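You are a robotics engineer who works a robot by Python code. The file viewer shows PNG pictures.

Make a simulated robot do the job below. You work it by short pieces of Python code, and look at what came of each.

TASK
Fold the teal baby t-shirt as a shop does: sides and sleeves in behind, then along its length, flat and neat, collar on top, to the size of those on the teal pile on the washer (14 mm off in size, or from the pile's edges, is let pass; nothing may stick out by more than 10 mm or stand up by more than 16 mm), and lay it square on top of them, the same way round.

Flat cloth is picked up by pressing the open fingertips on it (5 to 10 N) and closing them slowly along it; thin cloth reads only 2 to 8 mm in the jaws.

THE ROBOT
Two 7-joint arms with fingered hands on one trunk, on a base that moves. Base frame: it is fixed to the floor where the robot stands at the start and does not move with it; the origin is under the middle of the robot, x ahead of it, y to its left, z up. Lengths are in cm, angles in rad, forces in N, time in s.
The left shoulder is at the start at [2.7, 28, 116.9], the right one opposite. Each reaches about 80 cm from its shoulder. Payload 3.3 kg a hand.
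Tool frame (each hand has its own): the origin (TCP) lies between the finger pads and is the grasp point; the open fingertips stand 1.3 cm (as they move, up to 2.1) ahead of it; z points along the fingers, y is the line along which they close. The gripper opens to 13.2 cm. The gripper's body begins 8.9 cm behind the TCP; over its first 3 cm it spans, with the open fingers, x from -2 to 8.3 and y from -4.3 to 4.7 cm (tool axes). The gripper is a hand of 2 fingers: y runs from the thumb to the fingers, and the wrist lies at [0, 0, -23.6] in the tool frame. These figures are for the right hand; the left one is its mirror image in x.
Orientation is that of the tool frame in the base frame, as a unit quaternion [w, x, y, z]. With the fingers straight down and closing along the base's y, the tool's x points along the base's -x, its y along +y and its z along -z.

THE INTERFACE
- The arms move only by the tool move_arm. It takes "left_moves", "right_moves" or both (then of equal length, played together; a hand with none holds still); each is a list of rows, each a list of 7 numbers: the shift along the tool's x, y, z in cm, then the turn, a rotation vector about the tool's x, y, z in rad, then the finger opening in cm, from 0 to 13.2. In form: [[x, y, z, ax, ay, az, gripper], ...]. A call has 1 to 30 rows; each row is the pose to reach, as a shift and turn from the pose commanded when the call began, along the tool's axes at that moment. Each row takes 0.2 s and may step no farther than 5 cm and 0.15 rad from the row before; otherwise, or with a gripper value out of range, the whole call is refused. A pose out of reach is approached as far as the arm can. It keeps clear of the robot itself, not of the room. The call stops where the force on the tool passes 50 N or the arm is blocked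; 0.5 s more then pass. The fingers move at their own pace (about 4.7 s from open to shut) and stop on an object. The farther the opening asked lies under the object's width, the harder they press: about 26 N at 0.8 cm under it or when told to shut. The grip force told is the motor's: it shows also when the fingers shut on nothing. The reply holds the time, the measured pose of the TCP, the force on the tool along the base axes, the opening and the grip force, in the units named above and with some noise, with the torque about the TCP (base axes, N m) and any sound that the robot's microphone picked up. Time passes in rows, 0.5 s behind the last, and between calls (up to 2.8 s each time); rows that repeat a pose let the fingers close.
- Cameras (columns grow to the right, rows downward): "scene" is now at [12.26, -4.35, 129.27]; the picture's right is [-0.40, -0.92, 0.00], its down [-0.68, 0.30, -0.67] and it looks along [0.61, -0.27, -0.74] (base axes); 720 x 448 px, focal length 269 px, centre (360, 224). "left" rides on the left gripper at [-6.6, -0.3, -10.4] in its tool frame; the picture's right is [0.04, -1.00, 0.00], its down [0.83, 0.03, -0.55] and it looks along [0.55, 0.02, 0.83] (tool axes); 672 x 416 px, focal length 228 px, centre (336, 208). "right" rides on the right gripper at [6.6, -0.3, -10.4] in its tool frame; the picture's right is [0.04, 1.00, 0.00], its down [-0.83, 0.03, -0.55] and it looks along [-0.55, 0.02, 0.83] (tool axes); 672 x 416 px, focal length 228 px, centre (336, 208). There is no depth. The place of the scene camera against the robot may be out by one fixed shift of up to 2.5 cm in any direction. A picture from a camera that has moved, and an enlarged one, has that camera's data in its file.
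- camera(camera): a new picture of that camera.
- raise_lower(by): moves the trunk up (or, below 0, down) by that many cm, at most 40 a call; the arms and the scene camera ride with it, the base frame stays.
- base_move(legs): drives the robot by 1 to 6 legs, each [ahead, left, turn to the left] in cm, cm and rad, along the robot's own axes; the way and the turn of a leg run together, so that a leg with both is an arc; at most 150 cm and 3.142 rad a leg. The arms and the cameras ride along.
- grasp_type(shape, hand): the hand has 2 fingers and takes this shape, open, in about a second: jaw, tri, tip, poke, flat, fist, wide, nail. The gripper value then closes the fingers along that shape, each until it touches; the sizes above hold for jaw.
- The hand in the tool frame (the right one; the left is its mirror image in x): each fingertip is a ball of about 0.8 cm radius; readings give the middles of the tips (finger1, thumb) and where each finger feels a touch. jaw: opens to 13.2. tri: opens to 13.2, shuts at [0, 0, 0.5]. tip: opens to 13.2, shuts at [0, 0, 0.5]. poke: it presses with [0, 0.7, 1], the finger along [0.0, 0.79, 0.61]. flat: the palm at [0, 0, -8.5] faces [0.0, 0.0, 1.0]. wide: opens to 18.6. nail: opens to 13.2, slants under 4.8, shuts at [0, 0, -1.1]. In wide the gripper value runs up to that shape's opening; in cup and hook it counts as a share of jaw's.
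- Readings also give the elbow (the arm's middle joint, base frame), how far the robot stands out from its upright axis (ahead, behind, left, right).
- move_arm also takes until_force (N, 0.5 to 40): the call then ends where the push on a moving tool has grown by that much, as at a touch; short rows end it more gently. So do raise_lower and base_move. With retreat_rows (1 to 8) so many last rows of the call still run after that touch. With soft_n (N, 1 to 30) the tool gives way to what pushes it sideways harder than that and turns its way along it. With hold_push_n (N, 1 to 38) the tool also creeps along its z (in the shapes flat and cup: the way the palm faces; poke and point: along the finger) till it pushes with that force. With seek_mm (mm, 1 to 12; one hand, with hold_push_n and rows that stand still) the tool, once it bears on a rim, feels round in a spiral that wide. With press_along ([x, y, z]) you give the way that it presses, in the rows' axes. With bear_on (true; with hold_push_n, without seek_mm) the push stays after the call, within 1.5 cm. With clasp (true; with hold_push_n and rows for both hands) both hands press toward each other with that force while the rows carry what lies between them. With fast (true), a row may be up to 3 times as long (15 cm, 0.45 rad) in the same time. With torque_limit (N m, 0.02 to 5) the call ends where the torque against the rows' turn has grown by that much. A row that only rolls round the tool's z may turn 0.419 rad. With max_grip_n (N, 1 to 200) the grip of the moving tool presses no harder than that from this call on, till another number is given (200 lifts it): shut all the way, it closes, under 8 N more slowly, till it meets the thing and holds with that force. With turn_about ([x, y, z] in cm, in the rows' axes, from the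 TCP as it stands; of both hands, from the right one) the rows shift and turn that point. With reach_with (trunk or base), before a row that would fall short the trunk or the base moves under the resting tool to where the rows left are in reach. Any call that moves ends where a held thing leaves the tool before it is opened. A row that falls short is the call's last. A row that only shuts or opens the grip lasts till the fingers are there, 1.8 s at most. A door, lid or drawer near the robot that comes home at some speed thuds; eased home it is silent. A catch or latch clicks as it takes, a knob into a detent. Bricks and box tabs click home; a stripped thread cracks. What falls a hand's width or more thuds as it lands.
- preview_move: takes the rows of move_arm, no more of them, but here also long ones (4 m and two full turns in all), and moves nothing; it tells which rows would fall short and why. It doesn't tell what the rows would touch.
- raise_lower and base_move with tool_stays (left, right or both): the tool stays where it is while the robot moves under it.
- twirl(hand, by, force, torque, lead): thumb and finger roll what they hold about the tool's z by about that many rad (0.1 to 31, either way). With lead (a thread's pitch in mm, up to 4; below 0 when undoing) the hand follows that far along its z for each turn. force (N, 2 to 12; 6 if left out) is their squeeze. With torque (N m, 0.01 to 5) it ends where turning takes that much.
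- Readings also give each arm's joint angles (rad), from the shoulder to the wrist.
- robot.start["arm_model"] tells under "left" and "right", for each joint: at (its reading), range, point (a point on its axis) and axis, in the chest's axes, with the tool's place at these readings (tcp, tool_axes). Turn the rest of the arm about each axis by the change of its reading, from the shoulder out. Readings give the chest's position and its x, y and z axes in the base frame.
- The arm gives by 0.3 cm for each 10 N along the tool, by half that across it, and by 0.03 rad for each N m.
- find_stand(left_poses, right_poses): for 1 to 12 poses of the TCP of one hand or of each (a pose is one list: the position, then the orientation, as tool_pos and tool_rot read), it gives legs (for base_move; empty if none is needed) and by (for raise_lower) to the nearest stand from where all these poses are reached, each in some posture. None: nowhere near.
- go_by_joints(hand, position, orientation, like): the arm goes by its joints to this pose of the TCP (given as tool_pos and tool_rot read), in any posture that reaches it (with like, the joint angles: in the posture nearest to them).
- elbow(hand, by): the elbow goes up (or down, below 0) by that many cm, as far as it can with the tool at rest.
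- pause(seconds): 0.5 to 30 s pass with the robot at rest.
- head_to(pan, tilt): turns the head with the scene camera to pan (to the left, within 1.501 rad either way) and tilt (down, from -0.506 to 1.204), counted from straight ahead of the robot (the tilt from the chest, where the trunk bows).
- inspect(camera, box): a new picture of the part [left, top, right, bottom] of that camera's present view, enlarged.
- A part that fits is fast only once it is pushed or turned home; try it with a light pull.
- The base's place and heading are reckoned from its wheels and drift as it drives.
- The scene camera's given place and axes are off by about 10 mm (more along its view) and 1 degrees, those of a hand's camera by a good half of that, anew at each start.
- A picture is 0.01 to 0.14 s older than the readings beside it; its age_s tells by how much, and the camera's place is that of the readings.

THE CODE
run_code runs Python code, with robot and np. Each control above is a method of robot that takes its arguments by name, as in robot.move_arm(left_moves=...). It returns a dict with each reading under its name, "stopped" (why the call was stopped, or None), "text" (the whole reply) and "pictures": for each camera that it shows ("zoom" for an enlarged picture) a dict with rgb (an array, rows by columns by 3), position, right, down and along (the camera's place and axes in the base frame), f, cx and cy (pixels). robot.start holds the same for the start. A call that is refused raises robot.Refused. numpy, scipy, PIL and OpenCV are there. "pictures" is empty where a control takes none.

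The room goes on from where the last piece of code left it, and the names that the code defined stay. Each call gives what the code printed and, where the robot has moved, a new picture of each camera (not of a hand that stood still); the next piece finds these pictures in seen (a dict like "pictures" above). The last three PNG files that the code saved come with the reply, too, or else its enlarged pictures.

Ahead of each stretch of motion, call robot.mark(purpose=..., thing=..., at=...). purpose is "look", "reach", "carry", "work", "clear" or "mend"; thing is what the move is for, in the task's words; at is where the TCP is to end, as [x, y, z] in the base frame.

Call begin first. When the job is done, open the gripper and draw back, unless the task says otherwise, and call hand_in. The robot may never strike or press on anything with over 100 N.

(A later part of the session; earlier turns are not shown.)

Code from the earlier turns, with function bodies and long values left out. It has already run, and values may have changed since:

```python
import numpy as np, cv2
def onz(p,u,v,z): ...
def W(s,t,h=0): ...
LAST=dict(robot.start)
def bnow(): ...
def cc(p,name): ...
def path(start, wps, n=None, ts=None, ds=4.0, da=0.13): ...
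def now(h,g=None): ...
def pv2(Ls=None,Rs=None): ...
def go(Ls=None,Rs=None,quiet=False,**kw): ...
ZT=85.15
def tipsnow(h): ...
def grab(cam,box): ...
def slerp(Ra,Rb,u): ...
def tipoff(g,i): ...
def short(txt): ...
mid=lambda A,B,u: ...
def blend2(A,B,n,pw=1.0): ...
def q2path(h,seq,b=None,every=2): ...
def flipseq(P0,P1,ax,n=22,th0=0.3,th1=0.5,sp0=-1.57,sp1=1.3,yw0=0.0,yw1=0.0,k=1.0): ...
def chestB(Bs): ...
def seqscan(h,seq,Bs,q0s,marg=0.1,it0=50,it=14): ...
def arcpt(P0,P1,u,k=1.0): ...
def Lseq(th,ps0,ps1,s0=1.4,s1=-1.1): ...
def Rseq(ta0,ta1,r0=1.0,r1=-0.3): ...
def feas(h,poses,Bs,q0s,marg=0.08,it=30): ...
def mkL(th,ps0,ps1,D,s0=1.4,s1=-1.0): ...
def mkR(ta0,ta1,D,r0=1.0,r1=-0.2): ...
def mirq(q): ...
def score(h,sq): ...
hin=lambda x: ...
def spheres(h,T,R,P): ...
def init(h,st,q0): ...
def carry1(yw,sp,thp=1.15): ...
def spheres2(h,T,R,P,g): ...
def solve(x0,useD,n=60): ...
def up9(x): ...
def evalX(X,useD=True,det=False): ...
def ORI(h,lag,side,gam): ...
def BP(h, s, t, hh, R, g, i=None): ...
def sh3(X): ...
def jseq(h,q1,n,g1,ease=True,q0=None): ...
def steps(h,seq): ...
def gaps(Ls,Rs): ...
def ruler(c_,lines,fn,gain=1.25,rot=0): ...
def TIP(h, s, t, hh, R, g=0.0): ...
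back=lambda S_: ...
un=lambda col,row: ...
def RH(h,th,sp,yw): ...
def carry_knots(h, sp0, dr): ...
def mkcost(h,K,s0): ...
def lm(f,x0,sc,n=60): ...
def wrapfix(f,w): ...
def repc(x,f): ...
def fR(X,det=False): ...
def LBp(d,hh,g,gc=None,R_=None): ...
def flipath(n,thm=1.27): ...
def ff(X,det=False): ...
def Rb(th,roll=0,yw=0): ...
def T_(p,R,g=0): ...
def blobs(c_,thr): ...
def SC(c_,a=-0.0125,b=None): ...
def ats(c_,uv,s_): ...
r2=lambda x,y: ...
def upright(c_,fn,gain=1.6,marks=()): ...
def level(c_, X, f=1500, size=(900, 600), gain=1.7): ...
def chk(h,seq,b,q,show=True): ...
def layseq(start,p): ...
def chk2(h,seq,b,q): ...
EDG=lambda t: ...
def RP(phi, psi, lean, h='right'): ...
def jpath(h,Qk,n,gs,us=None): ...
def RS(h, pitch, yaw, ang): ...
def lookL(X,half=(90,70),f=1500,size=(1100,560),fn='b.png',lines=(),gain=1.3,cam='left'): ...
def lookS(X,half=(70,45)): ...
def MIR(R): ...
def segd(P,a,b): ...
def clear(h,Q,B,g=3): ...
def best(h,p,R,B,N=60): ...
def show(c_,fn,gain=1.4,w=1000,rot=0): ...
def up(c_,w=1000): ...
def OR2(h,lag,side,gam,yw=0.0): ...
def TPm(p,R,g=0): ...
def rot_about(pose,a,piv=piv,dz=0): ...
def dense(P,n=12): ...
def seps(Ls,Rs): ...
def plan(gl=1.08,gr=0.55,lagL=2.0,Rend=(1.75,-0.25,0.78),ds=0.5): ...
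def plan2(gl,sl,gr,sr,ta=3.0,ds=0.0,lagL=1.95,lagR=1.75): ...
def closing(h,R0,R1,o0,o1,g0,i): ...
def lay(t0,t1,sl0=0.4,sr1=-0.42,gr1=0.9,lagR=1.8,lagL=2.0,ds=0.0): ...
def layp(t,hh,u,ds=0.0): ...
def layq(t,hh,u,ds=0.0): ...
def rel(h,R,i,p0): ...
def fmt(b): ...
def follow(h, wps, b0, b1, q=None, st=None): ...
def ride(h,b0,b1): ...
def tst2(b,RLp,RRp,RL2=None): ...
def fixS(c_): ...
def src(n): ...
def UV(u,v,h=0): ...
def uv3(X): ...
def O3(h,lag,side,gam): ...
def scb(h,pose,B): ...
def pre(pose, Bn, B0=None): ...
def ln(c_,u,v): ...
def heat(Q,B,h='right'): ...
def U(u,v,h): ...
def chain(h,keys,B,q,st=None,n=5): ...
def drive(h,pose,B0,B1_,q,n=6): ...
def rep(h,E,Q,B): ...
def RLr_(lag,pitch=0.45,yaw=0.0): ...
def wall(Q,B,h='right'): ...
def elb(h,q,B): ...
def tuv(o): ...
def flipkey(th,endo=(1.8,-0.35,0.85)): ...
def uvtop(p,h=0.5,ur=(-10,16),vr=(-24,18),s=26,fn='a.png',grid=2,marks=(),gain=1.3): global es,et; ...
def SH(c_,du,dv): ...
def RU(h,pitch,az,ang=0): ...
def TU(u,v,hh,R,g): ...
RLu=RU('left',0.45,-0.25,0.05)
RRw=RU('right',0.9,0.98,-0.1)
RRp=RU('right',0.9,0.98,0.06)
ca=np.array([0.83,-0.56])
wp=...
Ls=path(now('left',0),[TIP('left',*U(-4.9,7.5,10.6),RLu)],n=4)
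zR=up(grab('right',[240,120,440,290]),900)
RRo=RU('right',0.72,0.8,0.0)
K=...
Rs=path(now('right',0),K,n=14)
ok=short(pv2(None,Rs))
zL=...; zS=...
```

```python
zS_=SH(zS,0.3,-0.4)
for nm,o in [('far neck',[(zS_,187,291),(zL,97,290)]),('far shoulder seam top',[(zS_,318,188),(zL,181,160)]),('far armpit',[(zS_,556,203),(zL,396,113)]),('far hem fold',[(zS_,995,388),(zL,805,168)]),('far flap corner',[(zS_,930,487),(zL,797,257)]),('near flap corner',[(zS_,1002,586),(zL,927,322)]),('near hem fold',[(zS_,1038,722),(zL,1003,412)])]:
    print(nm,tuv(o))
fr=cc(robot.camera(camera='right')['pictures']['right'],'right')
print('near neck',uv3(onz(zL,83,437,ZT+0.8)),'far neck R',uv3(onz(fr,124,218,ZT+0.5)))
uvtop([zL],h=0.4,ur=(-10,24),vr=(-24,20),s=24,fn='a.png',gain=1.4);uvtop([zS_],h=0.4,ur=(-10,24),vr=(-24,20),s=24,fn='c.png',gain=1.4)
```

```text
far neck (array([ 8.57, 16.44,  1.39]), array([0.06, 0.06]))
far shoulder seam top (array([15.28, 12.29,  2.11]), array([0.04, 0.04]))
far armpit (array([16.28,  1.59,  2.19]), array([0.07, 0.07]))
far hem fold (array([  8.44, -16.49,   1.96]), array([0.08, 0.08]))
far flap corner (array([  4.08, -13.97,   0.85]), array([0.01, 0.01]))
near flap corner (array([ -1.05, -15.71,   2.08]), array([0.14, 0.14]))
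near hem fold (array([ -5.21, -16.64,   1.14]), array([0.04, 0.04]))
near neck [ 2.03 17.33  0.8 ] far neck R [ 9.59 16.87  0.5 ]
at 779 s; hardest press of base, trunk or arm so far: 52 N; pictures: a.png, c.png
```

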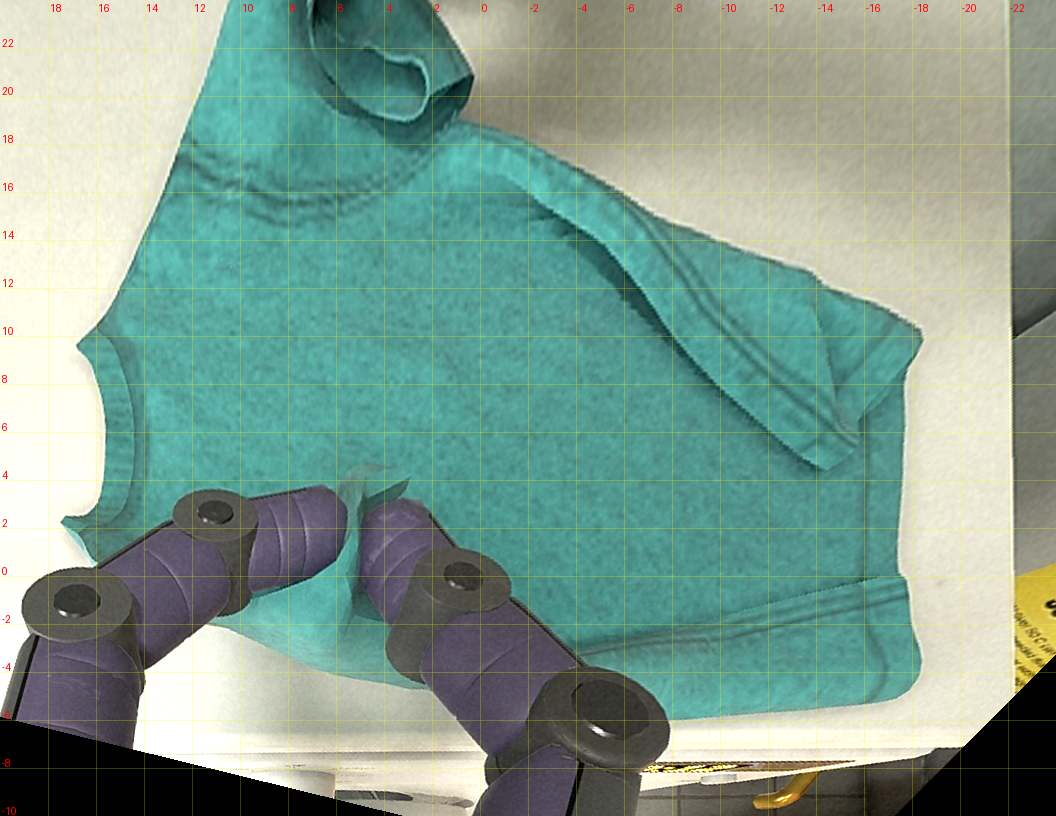

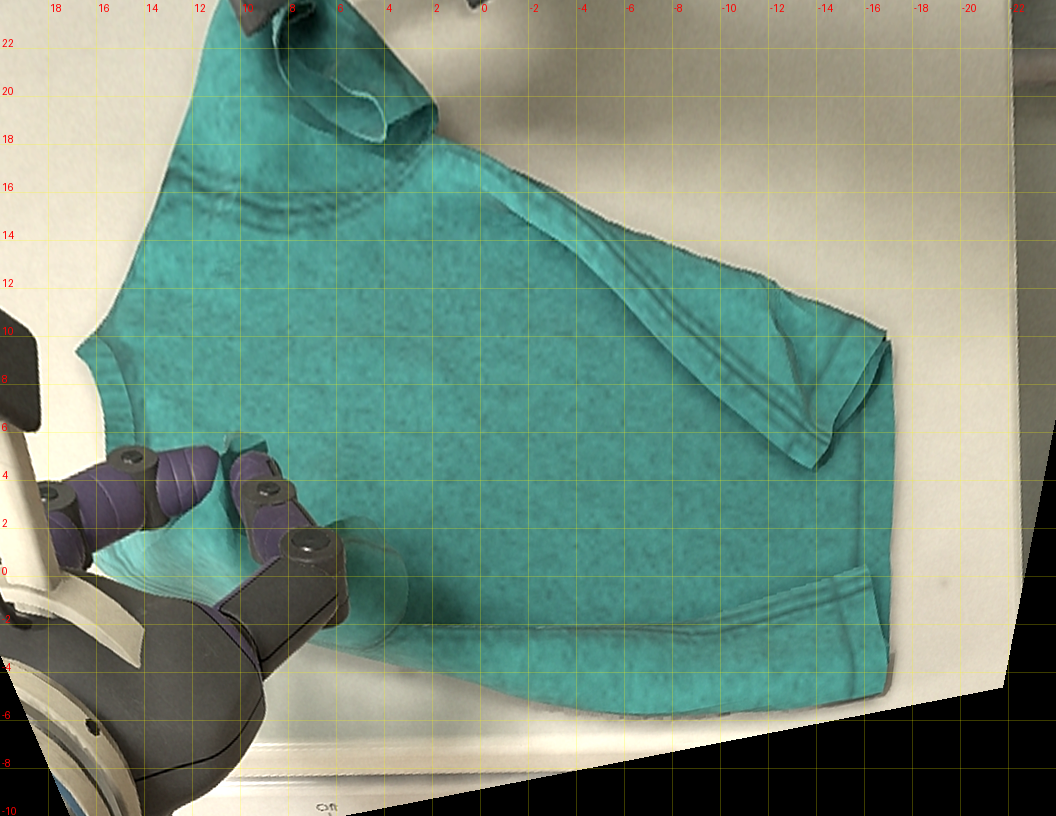

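```python
qL=np.array(LAST['left_joint angles'])
for pit,az,an in [(0.55,-0.4,0.9),(0.5,-0.3,0.9),(0.55,-0.4,0.7)]:
    RLe=RU('left',pit,az,an)
    K=[TIP('left',*U(-1,7.6,11.0),slerp(RLu,RLe,0.35)),TIP('left',*U(3,7.3,9.2),slerp(RLu,RLe,0.7)),TIP('left',*U(6.3,7.0,6.3),RLe),TIP('left',*U(8.2,7.2,3.8),RLe),TIP('left',*U(8.95,7.6,2.2),RLe)]
    Ls=path(now('left',0),K,n=16);Q=q2path('left',Ls)
    print(short(pv2(Ls)),Q[-1].round(2),Q[:,1].min().round(2),gaps(Ls,[now('right',0)]*16)[0][-6:])
```

```text
every row is in reach [ 0.47 -0.29 -0.19  1.43 -0.34 -0.93  2.4 ] -0.32 [6.8 6.5 6.2 5.7 5.9 6.2]
every row is in reach [ 0.48 -0.13 -0.49  1.47 -0.15 -0.84  2.64] -0.13 [6.8 6.5 6.2 5.7 5.8 6.3]
every row is in reach [ 0.49 -0.23 -0.26  1.42 -0.37 -0.91  2.33] -0.26 [6.6 6.4 6.  5.8 6.1 6.5]
at 779 s; hardest press of base, trunk or arm so far: 52 N; pictures: scene
```

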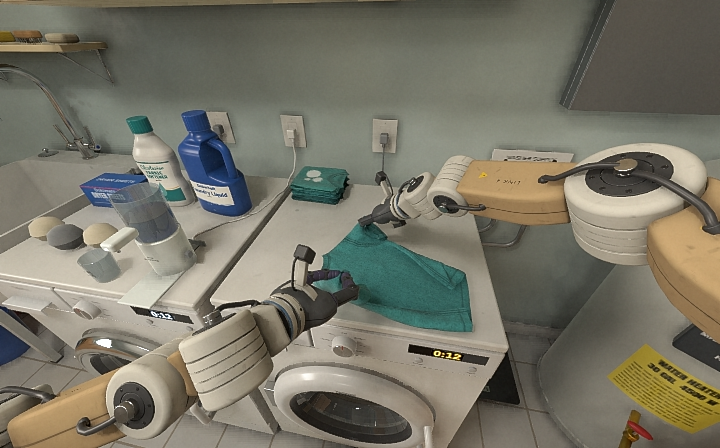

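```python
RLe=RU('left',0.5,-0.3,0.9)
K=[TIP('left',*U(-1,7.6,11.0),slerp(RLu,RLe,0.35)),TIP('left',*U(3,7.3,9.3),slerp(RLu,RLe,0.7)),TIP('left',*U(6.0,7.0,6.8),RLe)]
Ls=path(now('left',0),K,n=10)
robot.mark(purpose='work',thing='teal baby t-shirt (fold the near side and sleeve in)',at=[float(x) for x in W(*U(8.95,7.6,2.2))])
r=go(Ls,None)
zS=up(lookS(W(*U(4,1,2)),(84,60)),1200);ruler(zS,[],'c.png',1.5)
zL=up(grab('left',[240,100,600,380]),1000);ruler(zL,[],'a.png',1.5)
```

```text
t=781.7 stopped=None
L st=[5.04 7.57] h=6.90 F=[2.4, 0.9, -2.3] w=0.87 g=17.8 q=[0.46, -0.12, -0.51, 1.71, -0.17, -1.05, 2.69] tips=[[0.05, 0.7, 0.32], [-0.01, -0.91, 0.35]]
R st=[19.43  8.45] h=5.39 F=[0.0, 0.2, 0.6] w=0.55 g=18.6 q=[1.67, 0.06, -2.16, 0.87, -0.35, 0.04, -2.62] tips=[[-0.01, 0.52, 0.24], [-0.06, -0.99, 0.32]]
left joints allow a turn about the tool's z of: [6.283, 0.0]
hardest press of base, trunk or arm so far: 52 N
stops so far: 3
at 782 s; hardest press of base, trunk or arm so far: 52 N; pictures: scene, left, c.png, a.png
```

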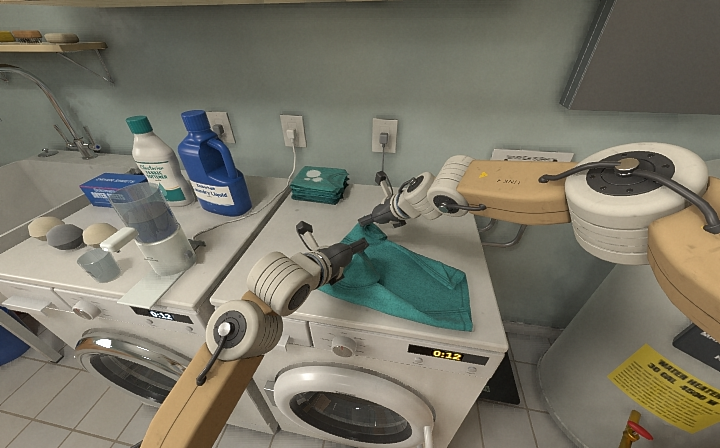

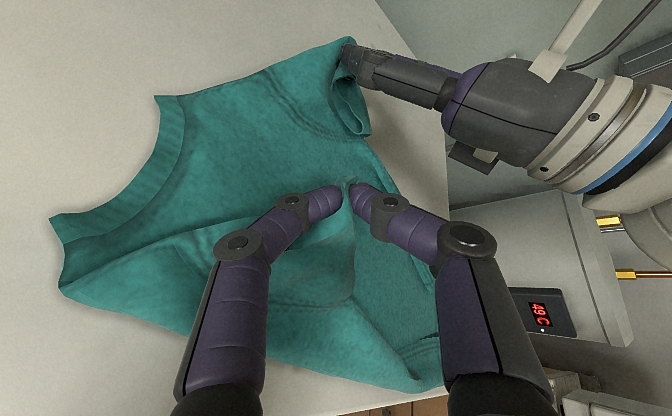

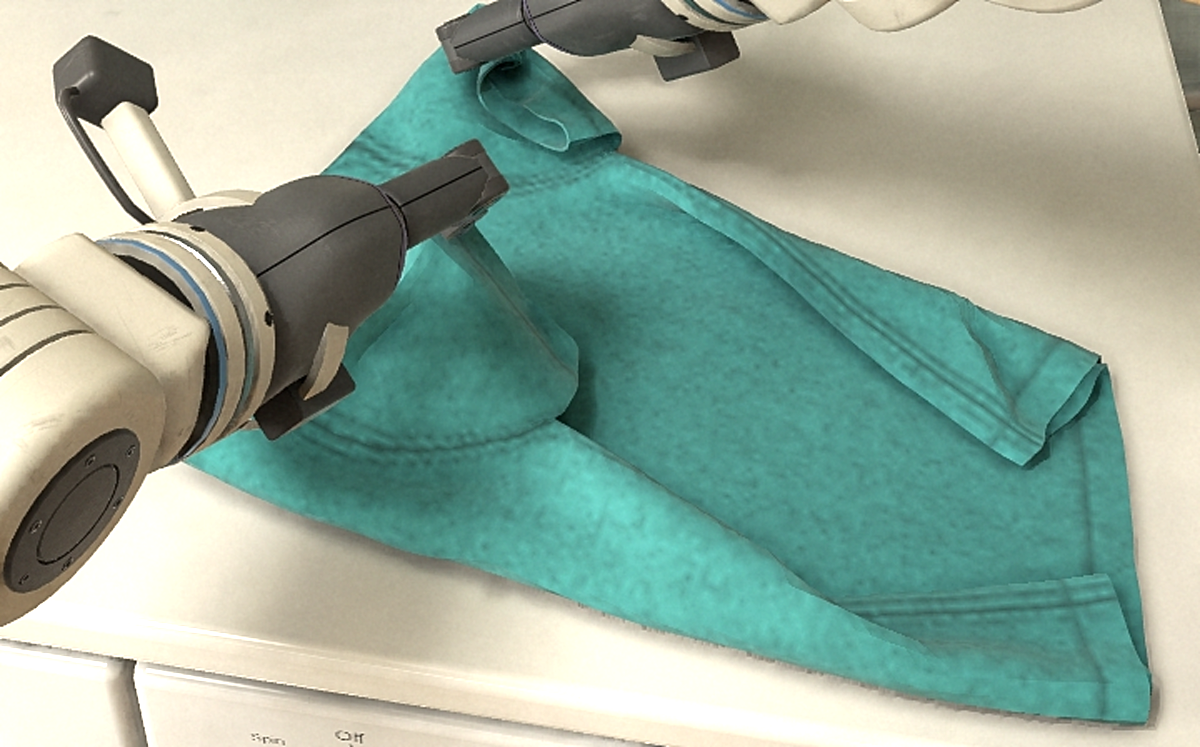

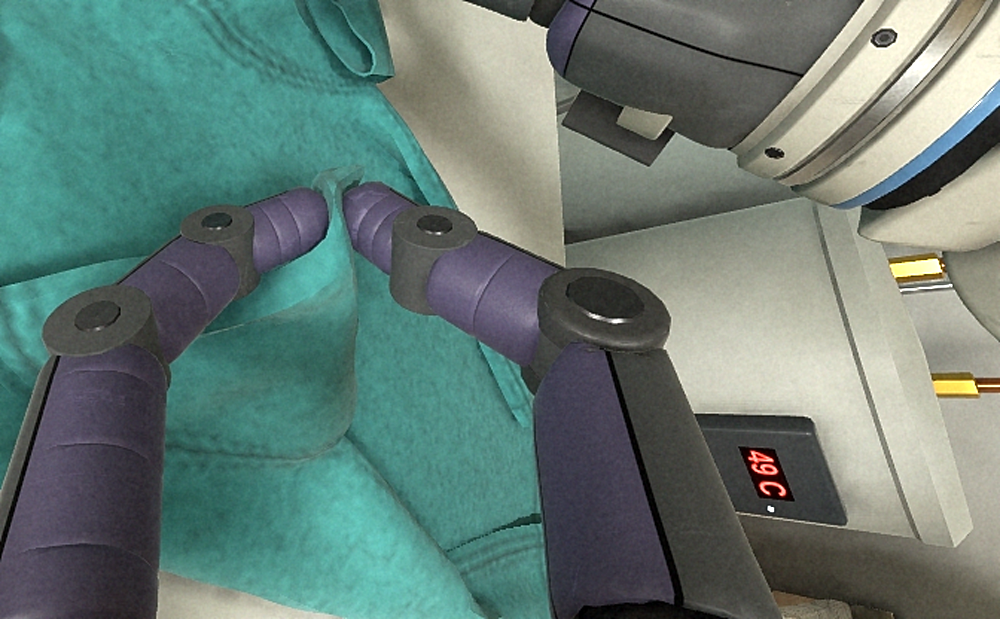

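```python
zS_=SH(zS,0.3,-0.4);fl=cc(robot.camera(camera='left')['pictures']['left'],'left')
print('armpit',tuv([(zS_,556,420),(zL,345,437)]),'ridge cross',tuv([(zS_,846,607),(zL,446,551)]))
print('near sh',uv3(onz(fl,60,292,ZT+0.7)),'near neck',uv3(onz(fl,49,219,ZT+0.5)),'far neck',uv3(onz(fl,155,96,ZT+0.5)))
print('near edge',[uv3(onz(zS_,u,v,ZT+0.6)) for u,v in [(190,468),(300,515),(420,552),(600,610),(800,668),(1000,712),(1146,722)]])
uvtop([fl],h=0.6,ur=(-10,24),vr=(-24,20),s=24,fn='a.png',gain=1.4)
```

```text
armpit (array([1.32, 1.89, 3.  ]), array([0.04, 0.04])) ridge cross (array([-2.14, -8.03,  0.2 ]), array([0.05, 0.05]))
near sh [-0.71 15.89  0.7 ] near neck [ 1.92 17.45  0.5 ] far neck [ 9.83 16.91  0.5 ]
near edge [array([-1.14, 14.2 ,  0.6 ]), array([-2.33,  9.94,  0.6 ]), array([-3.01,  5.69,  0.6 ]), array([-4.07, -0.36,  0.6 ]), array([-4.94, -6.61,  0.6 ]), array([ -5.29, -12.5 ,   0.6 ]), array([ -4.8, -16.7,   0.6])]
at 782 s; hardest press of base, trunk or arm so far: 52 N; pictures: a.png
```

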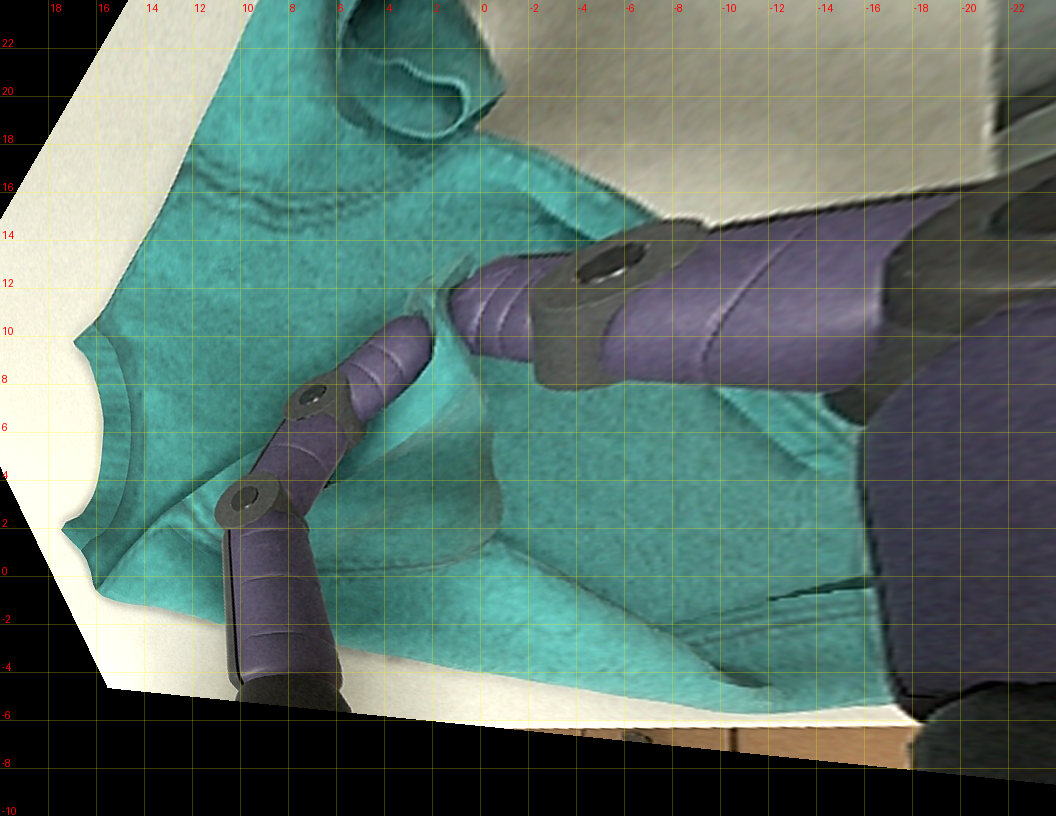

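```python
K=[TIP('left',*U(6.3,7.9,5.2),RLe),TIP('left',*U(7.3,8.3,3.4),RLe),TIP('left',*U(8.0,8.2,2.1),RLe)]
Ls=path(now('left',0),K,n=7)
r=go(Ls,None);print([uv3(x) for x in tipsnow('left')])
zS=up(lookS(W(*U(4,1,2)),(84,60)),1200);ruler(zS,[],'c.png',1.5)
fl=cc(robot.camera(camera='left')['pictures']['left'],'left');ruler(up(fl,1200),[],'a.png',1.4)
```

```text
t=783.5 stopped=None
L st=[7.04 8.96] h=2.28 F=[2.4, 1.0, -1.5] w=0.87 g=18.0 q=[0.44, -0.13, -0.44, 1.53, -0.18, -0.87, 2.62] tips=[[0.05, 0.7, 0.32], [-0.01, -0.91, 0.35]]
R st=[19.42  8.45] h=5.40 F=[-0.2, 0.3, 0.8] w=0.55 g=18.1 q=[1.67, 0.06, -2.16, 0.87, -0.35, 0.04, -2.62] tips=[[-0.01, 0.52, 0.24], [-0.06, -0.99, 0.32]]
left joints allow a turn about the tool's z of: [6.283, 0.0]
hardest press of base, trunk or arm so far: 52 N
stops so far: 3
[array([7.89, 8.7 , 1.62]), array([8.23, 7.61, 2.75])]
at 784 s; hardest press of base, trunk or arm so far: 52 N; pictures: scene, left, c.png, a.png
```

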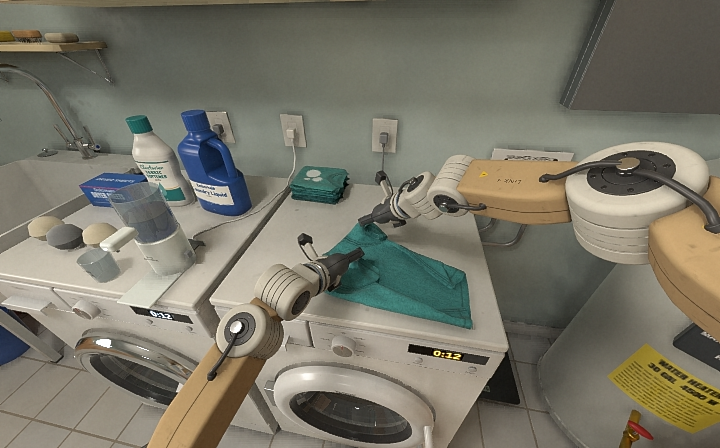

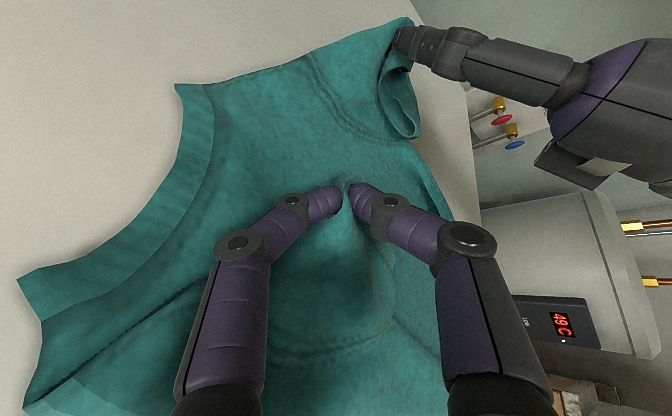

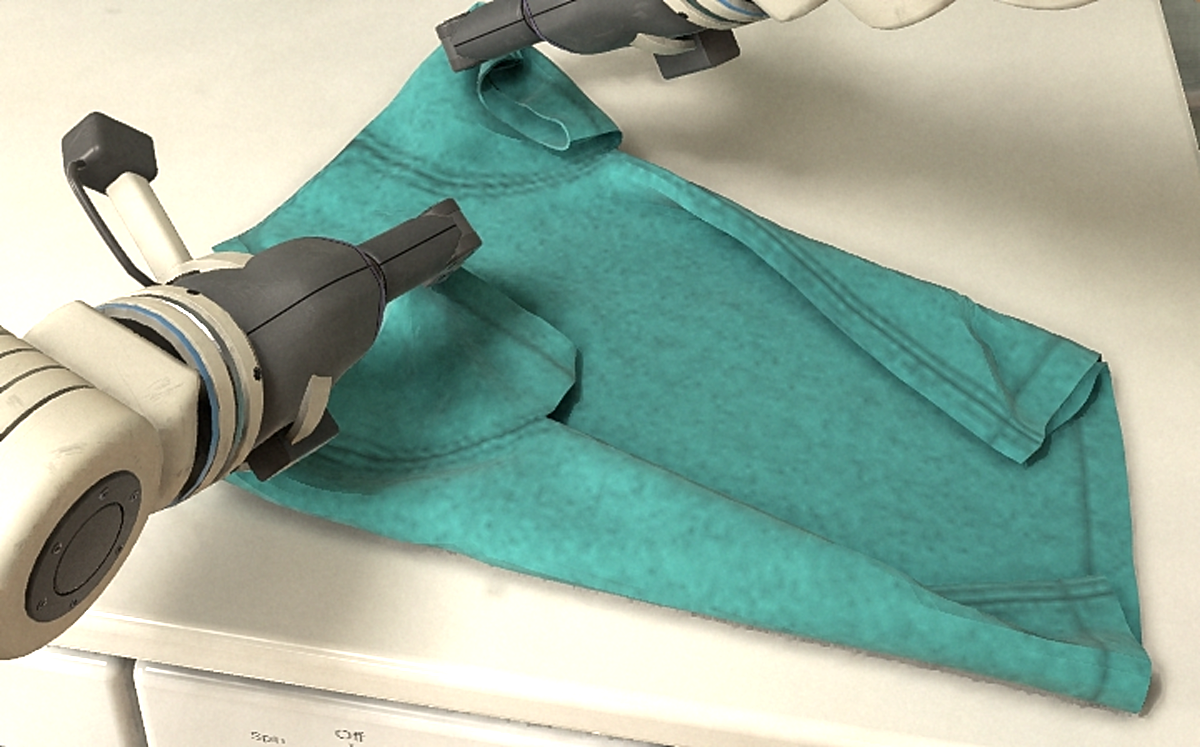

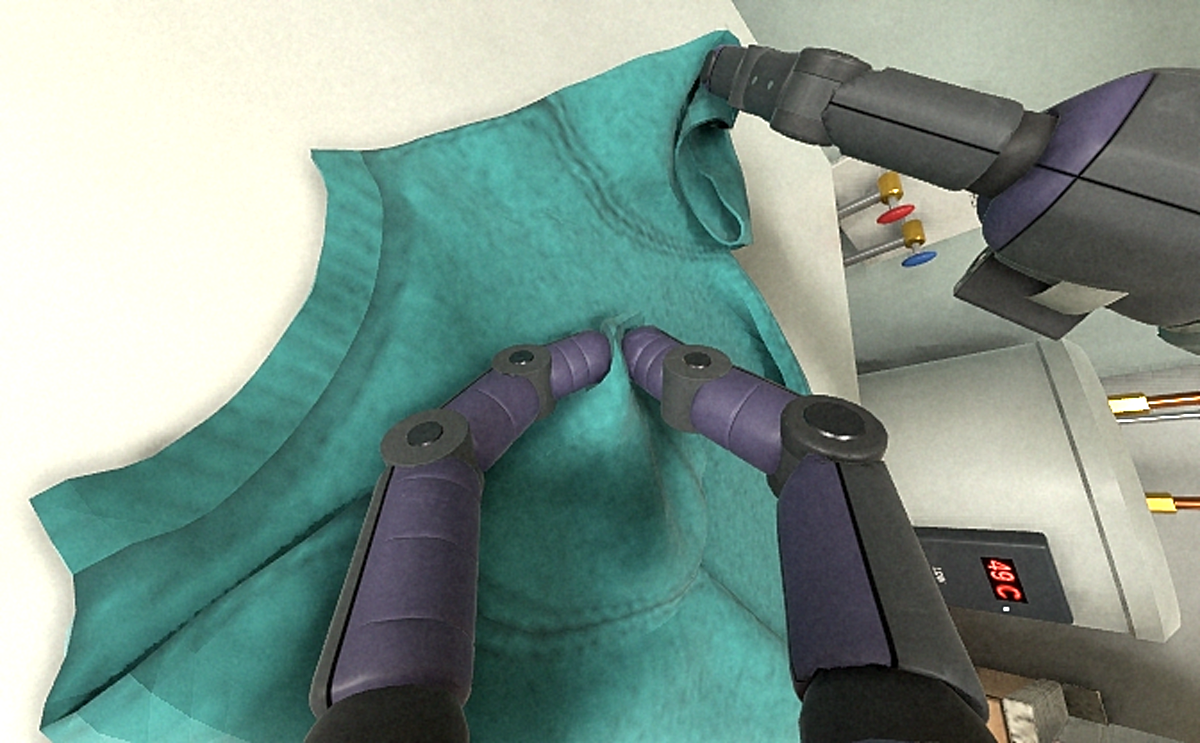

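```python
zS_=SH(zS,0.3,-0.4);fr=cc(robot.camera(camera='right')['pictures']['right'],'right')
print('armpit',tuv([(zS_,549,418),(fl,393,319)]))
print('near sh',uv3(onz(fl,23,408,ZT+0.7)),'near neck',uv3(onz(fl,17,279,ZT+0.5)),'far neck',uv3(onz(fl,174,84,ZT+0.5)),uv3(onz(zS_,213,249,ZT+0.5)))
print('near edge',[uv3(onz(zS_,u,v,ZT+0.6)) for u,v in [(225,475),(320,520),(440,548),(600,592),(800,640),(1000,688),(1143,712)]])
uvtop([zS_],h=0.7,ur=(-10,24),vr=(-24,20),s=24,fn='c.png',gain=1.4)
ruler(up(fr,1100),[],'b.png',1.5)
```

```text
armpit (array([2.47, 2.3 , 1.57]), array([0.01, 0.01]))
near sh [-0.89 16.03  0.7 ] near neck [ 1.84 17.47  0.5 ] far neck [ 9.87 17.    0.5 ] [ 9.41 16.79  0.5 ]
near edge [array([-1.26, 12.89,  0.6 ]), array([-2.45,  9.21,  0.6 ]), array([-2.78,  5.06,  0.6 ]), array([-3.46, -0.28,  0.6 ]), array([-4.01, -6.57,  0.6 ]), array([ -4.53, -12.52,   0.6 ]), array([ -4.53, -16.62,   0.6 ])]
at 787 s; hardest press of base, trunk or arm so far: 52 N; pictures: c.png, b.png
```

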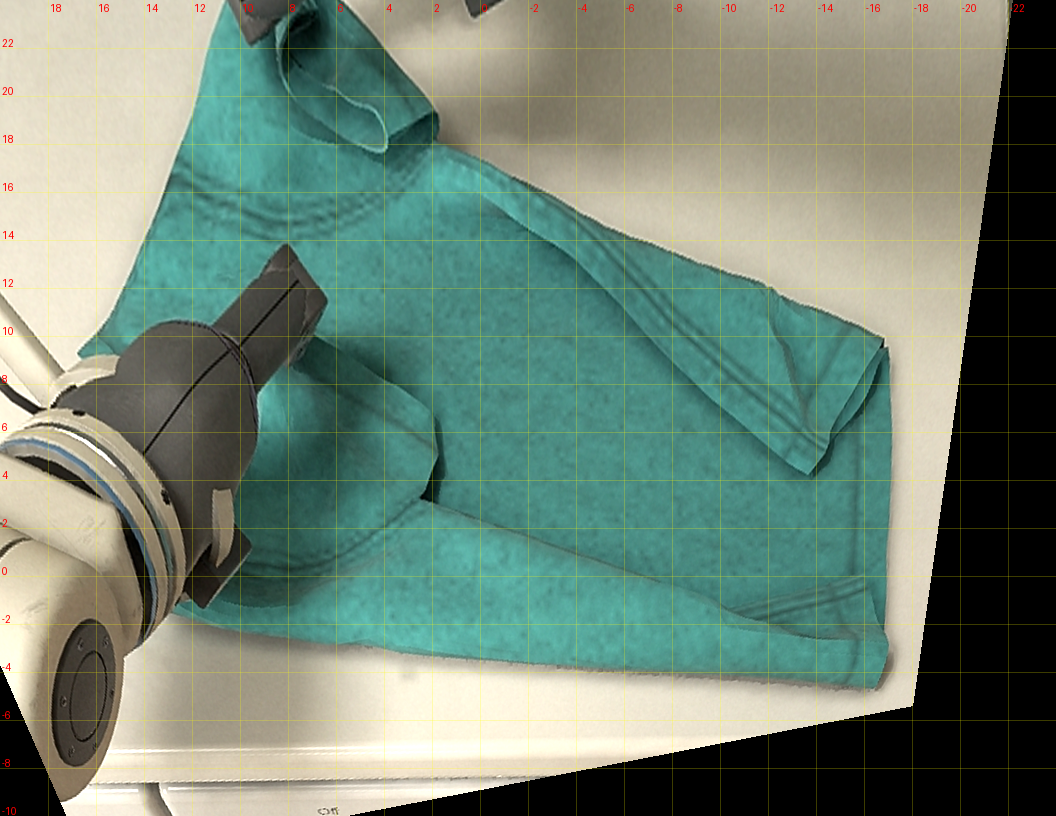

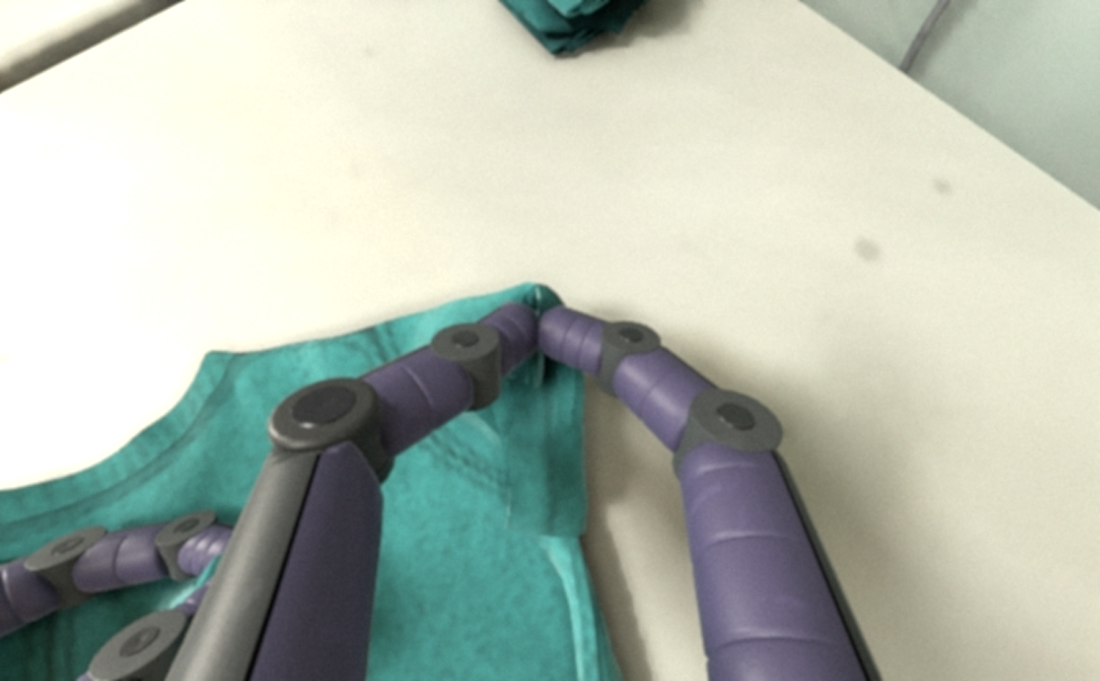

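```python
RLf=RU('left',0.6,-0.35,0.35)
wl=[(8.0,8.7,1.3,0.2,0,0),(8.05,8.75,1.15,0.5,1.4,0.1),(8.1,8.9,1.12,1.0,1.8,0.25),(8.2,9.4,1.12,1.5,2.0,0.4),(8.35,10.1,1.15,1.9,2.0,0.55),(8.45,10.8,1.3,2.0,2.0,0.7),(8.3,11.4,2.2,2.0,2.0,0.85),(7.3,12.2,3.9,2.0,2.0,1),(5.5,13.6,5.4,2.0,2.0,1),(3.5,15.2,6.0,2.0,2.0,1)]
Ls=[BP('left',*U(u_,v_,h_),slerp(RLe,RLf,a_),ge,0)[:2]+(gc,) for u_,v_,h_,ge,gc,a_ in wl]
print([uv3(p+R@tipoff(w[3],1)).tolist() for (p,R,g),w in zip(Ls,wl)]);ok=short(pv2(Ls));print(ok,steps('left',Ls))
if ok=='every row is in reach':
    robot.mark(purpose='clear',thing='teal baby t-shirt (near cuff)',at=[float(x) for x in Ls[-1][0]])
    r=go(Ls,None)
    zS=up(lookS(W(*U(4,1,2)),(84,60)),1200);ruler(zS,[],'c.png',1.5)
    fl=cc(robot.camera(camera='left')['pictures']['left'],'left');ruler(up(fl,1200),[],'a.png',1.4)
```

```text
[[8.32, 7.43, 2.54], [8.36, 7.19, 2.52], [8.37, 6.84, 2.68], [8.38, 6.8, 2.8], [8.38, 7.03, 2.84], [8.31, 7.53, 2.8], [7.98, 8.04, 3.46], [6.8, 8.78, 4.92], [5.0, 10.18, 6.42], [3.0, 11.78, 7.02]]
every row is in reach (np.float64(2.73), np.float64(0.088))
t=789.7 stopped=None
L st=[ 1.73 13.92] h=6.68 F=[2.3, 0.7, -1.8] w=1.98 g=0.2 q=[0.5, -0.1, -0.12, 1.79, -1.02, -1.16, 2.6] tips=[[0.02, 1.92, 0.63], [-0.04, -1.84, 0.48]]
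R st=[19.43  8.46] h=5.42 F=[0.1, 0.4, 0.7] w=0.53 g=18.0 q=[1.67, 0.06, -2.16, 0.87, -0.35, 0.04, -2.62] tips=[[-0.01, 0.52, 0.24], [-0.06, -0.99, 0.32]]
left joints allow a turn about the tool's z of: [6.283, -0.175]
hardest press of base, trunk or arm so far: 52 N
stops so far: 3
at 790 s; hardest press of base, trunk or arm so far: 52 N; pictures: scene, left, c.png, a.png
```

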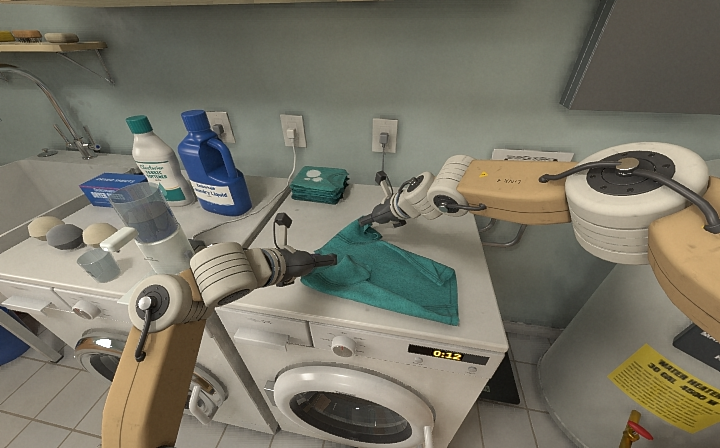

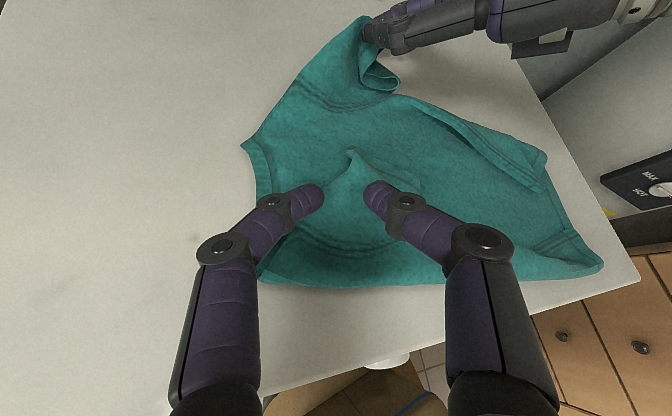

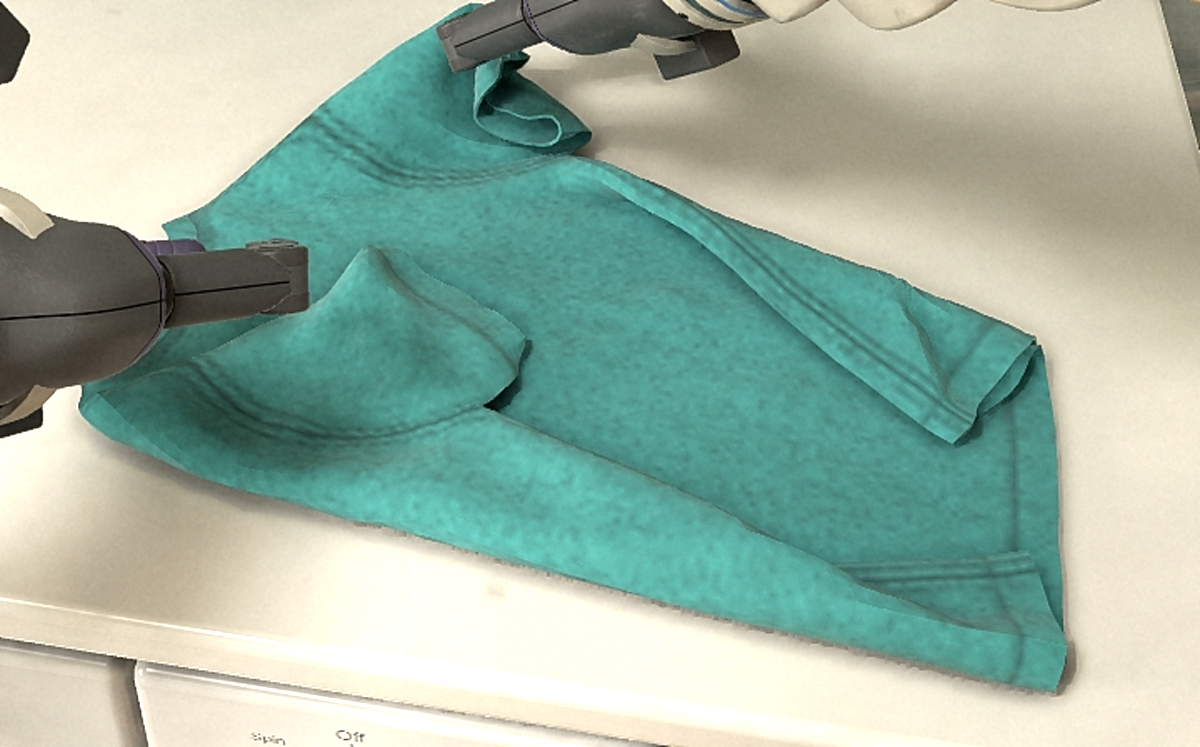

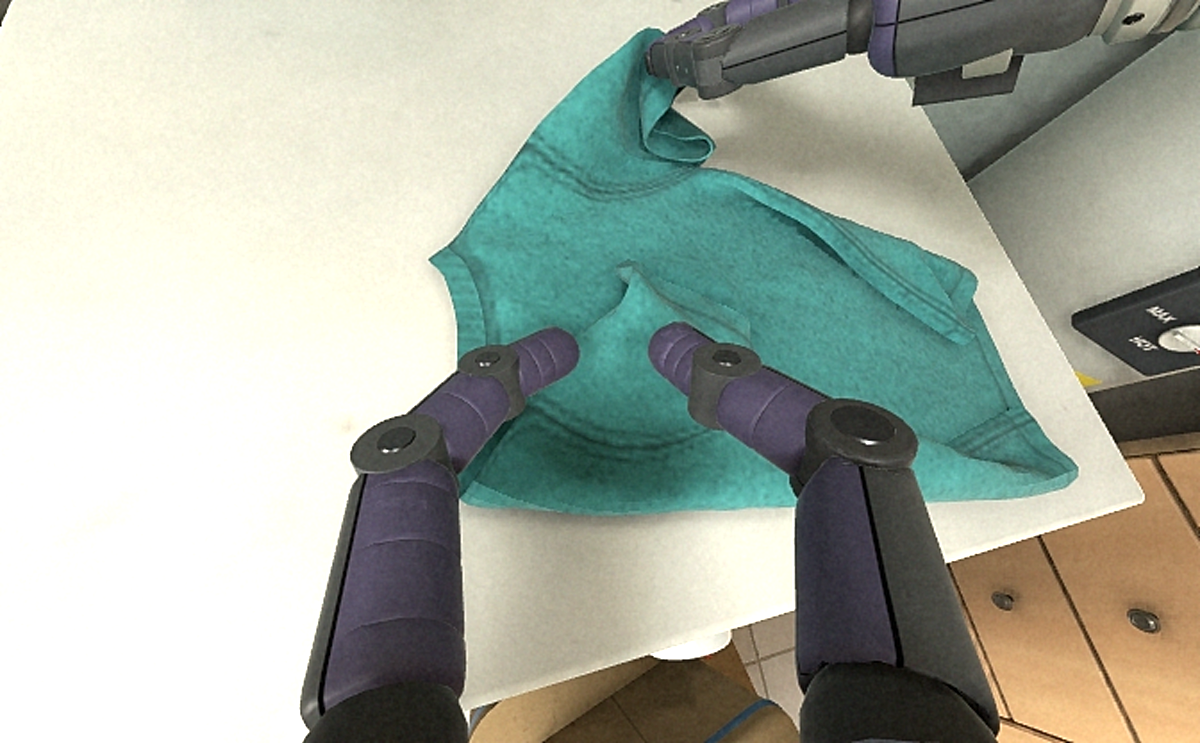

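```python
zL=up(grab('left',[220,10,620,300]),1200);zS_=SH(zS,0.3,-0.4);fr=cc(robot.camera(camera='right')['pictures']['right'],'right')
uvtop([zS_],h=0.7,ur=(-8,24),vr=(-20,22),s=24,fn='c.png',gain=1.4);uvtop([zL],h=0.7,ur=(-8,24),vr=(-20,22),s=24,fn='a.png',gain=1.3)
fLu=up(fl,1200)
for nm,o in [('far neck',[(zS_,162,226),(fLu,428,259)]),('near cuff tip',[(zS_,370,247),(fLu,626,264)]),('far armpit',[(zS_,575,153),(fLu,700,166)]),('near sh',[(zS_,79,402),(fLu,462,496)])]: print(nm,tuv(o))
```

```text
far neck (array([11.24, 19.56, -0.25]), array([0.14, 0.14]))
near cuff tip (array([ 9.67, 10.36,  1.71]), array([0.15, 0.15]))
far armpit (array([17.59,  3.53,  0.8 ]), array([0.07, 0.07]))
near sh (array([ 0.03, 18.5 ,  1.71]), array([0.03, 0.03]))
at 790 s; hardest press of base, trunk or arm so far: 52 N; pictures: c.png, a.png
```

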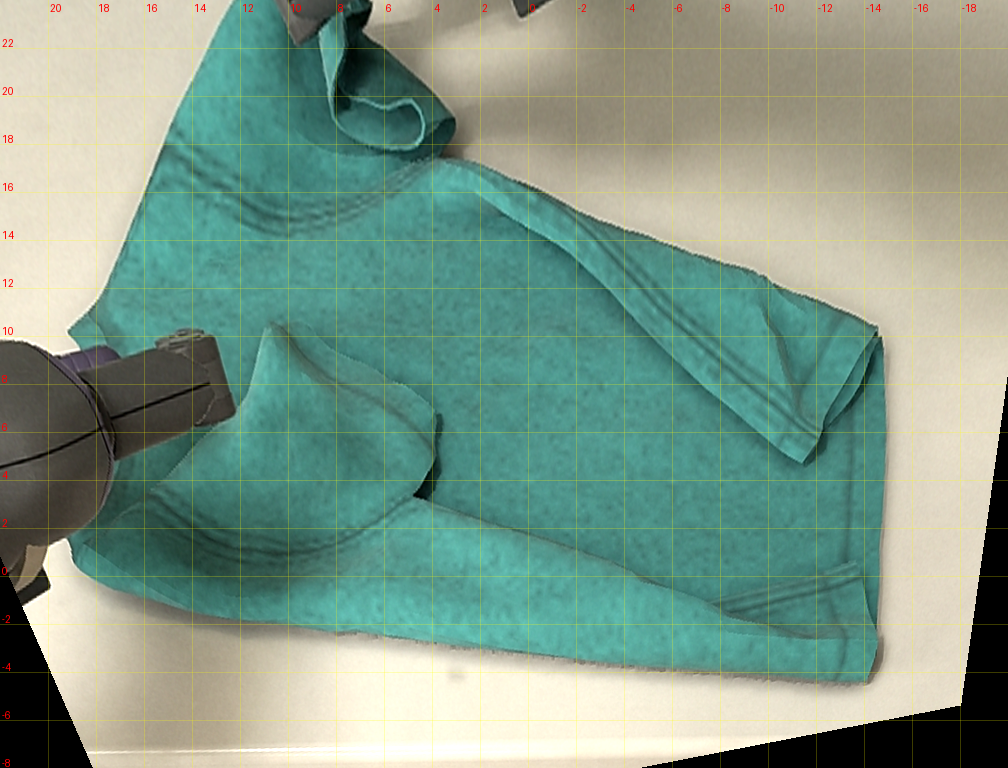

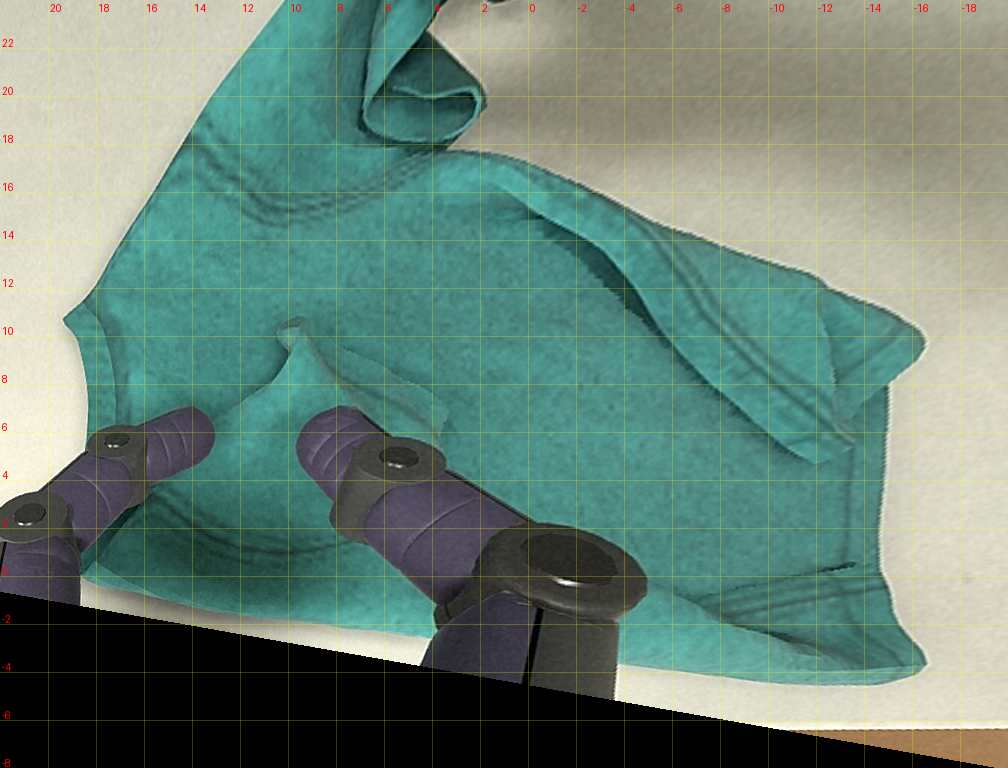

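```python
for pit,az,an in [(0.75,0.55,0.6),(0.75,0.5,0.8),(0.65,0.6,0.6)]:
    RRe=RU('right',pit,az,an)
    K=[TIP('right',*U(17,9.3,8.2),slerp(RRo,RRe,0.15)),TIP('right',*U(12.5,10.6,10.0),slerp(RRo,RRe,0.4)),TIP('right',*U(8.2,11.3,8.6),slerp(RRo,RRe,0.7)),TIP('right',*U(4.6,11.6,6.0),RRe),TIP('right',*U(2.5,11.5,3.9),RRe),TIP('right',*U(1.6,11.4,2.9),RRe)]
    Rs=path(now('right',0),K,n=18);Ls=path(now('left',2),[TU(-1,24,7,RU('left',0.6,-0.55,0.1),2.0)],n=9);Ls+=[Ls[-1]]*9
    Q=q2path('right',Rs);print(short(pv2(Ls,Rs)),Q[-1].round(2),Q[:,1].min().round(2),gaps(Ls,Rs)[0][-8:],clear('left',q2path('left',Ls),bnow())[0].min().round(1))
```

```text
every row is in reach [ 1.84 -0.22 -2.18  1.52 -0.82 -0.55 -2.3 ] -0.22 [11.3 10.4  9.8  9.3  9.   8.9  8.4  7.9] 8.6
every row is in reach [ 1.87 -0.29 -2.22  1.49 -0.85 -0.51 -2.39] -0.29 [11.  10.4  9.9  9.5  8.7  7.9  7.3  6.8] 8.6
every row is in reach [ 1.81 -0.18 -2.21  1.6  -0.74 -0.73 -2.36] -0.18 [11.2 10.5  9.9  9.5  9.2  9.1  8.9  8.5] 8.6
at 790 s; hardest press of base, trunk or arm so far: 52 N; pictures: scene
```

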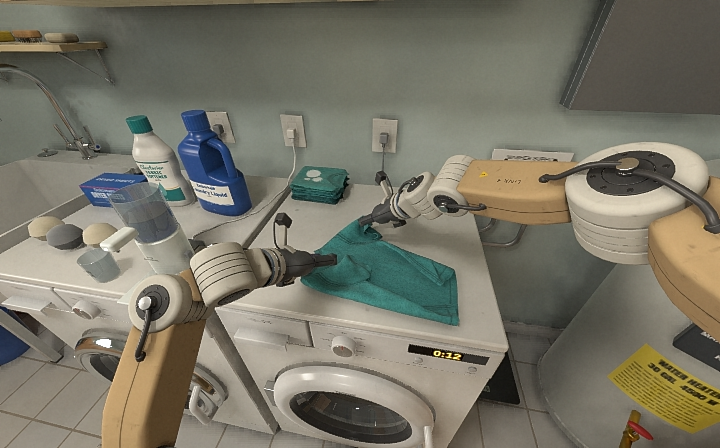

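```python
RRe=RU('right',0.7,0.57,0.62)
K=[TIP('right',*U(17,9.3,8.2),slerp(RRo,RRe,0.15)),TIP('right',*U(12.5,10.6,10.0),slerp(RRo,RRe,0.4)),TIP('right',*U(8.2,11.3,8.8),slerp(RRo,RRe,0.7)),TIP('right',*U(4.8,11.6,6.4),RRe)]
Rs=path(now('right',0),K,n=14);Ls=path(now('left',2),[TU(0.5,22,6.5,RU('left',0.6,-0.5,0.15),2.0)],n=8);Ls+=[Ls[-1]]*6
ok=short(pv2(Ls,Rs));print(ok,gaps(Ls,Rs)[0].min())
if ok=='every row is in reach':
    robot.mark(purpose='work',thing='teal baby t-shirt (fold the far side and sleeve in)',at=[float(x) for x in W(*U(1.6,11.4,2.9))])
    r=go(Ls,Rs)
    zS=up(lookS(W(*U(5,4,2)),(84,60)),1200);ruler(zS,[],'c.png',1.5)
    zL=up(grab('left',[330,40,672,330]),1000);ruler(zL,[],'a.png',1.5)
    fr=cc(robot.camera(camera='right')['pictures']['right'],'right')
```

```text
every row is in reach 6.9
t=793.7 stopped=None
L st=[-1.74 22.03] h=6.83 F=[2.1, 0.7, -1.9] w=1.98 g=0.0 q=[0.63, 0.23, -0.01, 1.74, -1.47, -0.75, 2.74] tips=[[0.02, 1.92, 0.63], [-0.04, -1.84, 0.48]]
R st=[ 3.79 11.78] h=6.69 F=[0.1, 0.4, 0.8] w=0.47 g=18.5 q=[1.91, -0.16, -2.17, 1.51, -0.76, -0.51, -2.41] tips=[[-0.01, 0.52, 0.24], [0.01, -0.73, 0.32]]
left joints allow a turn about the tool's z of: [6.109, -0.175]
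right joints allow a turn about the tool's z of: [6.283, -0.524]
hardest press of base, trunk or arm so far: 52 N
stops so far: 3
at 794 s; hardest press of base, trunk or arm so far: 52 N; pictures: scene, right, left, c.png, a.png
```

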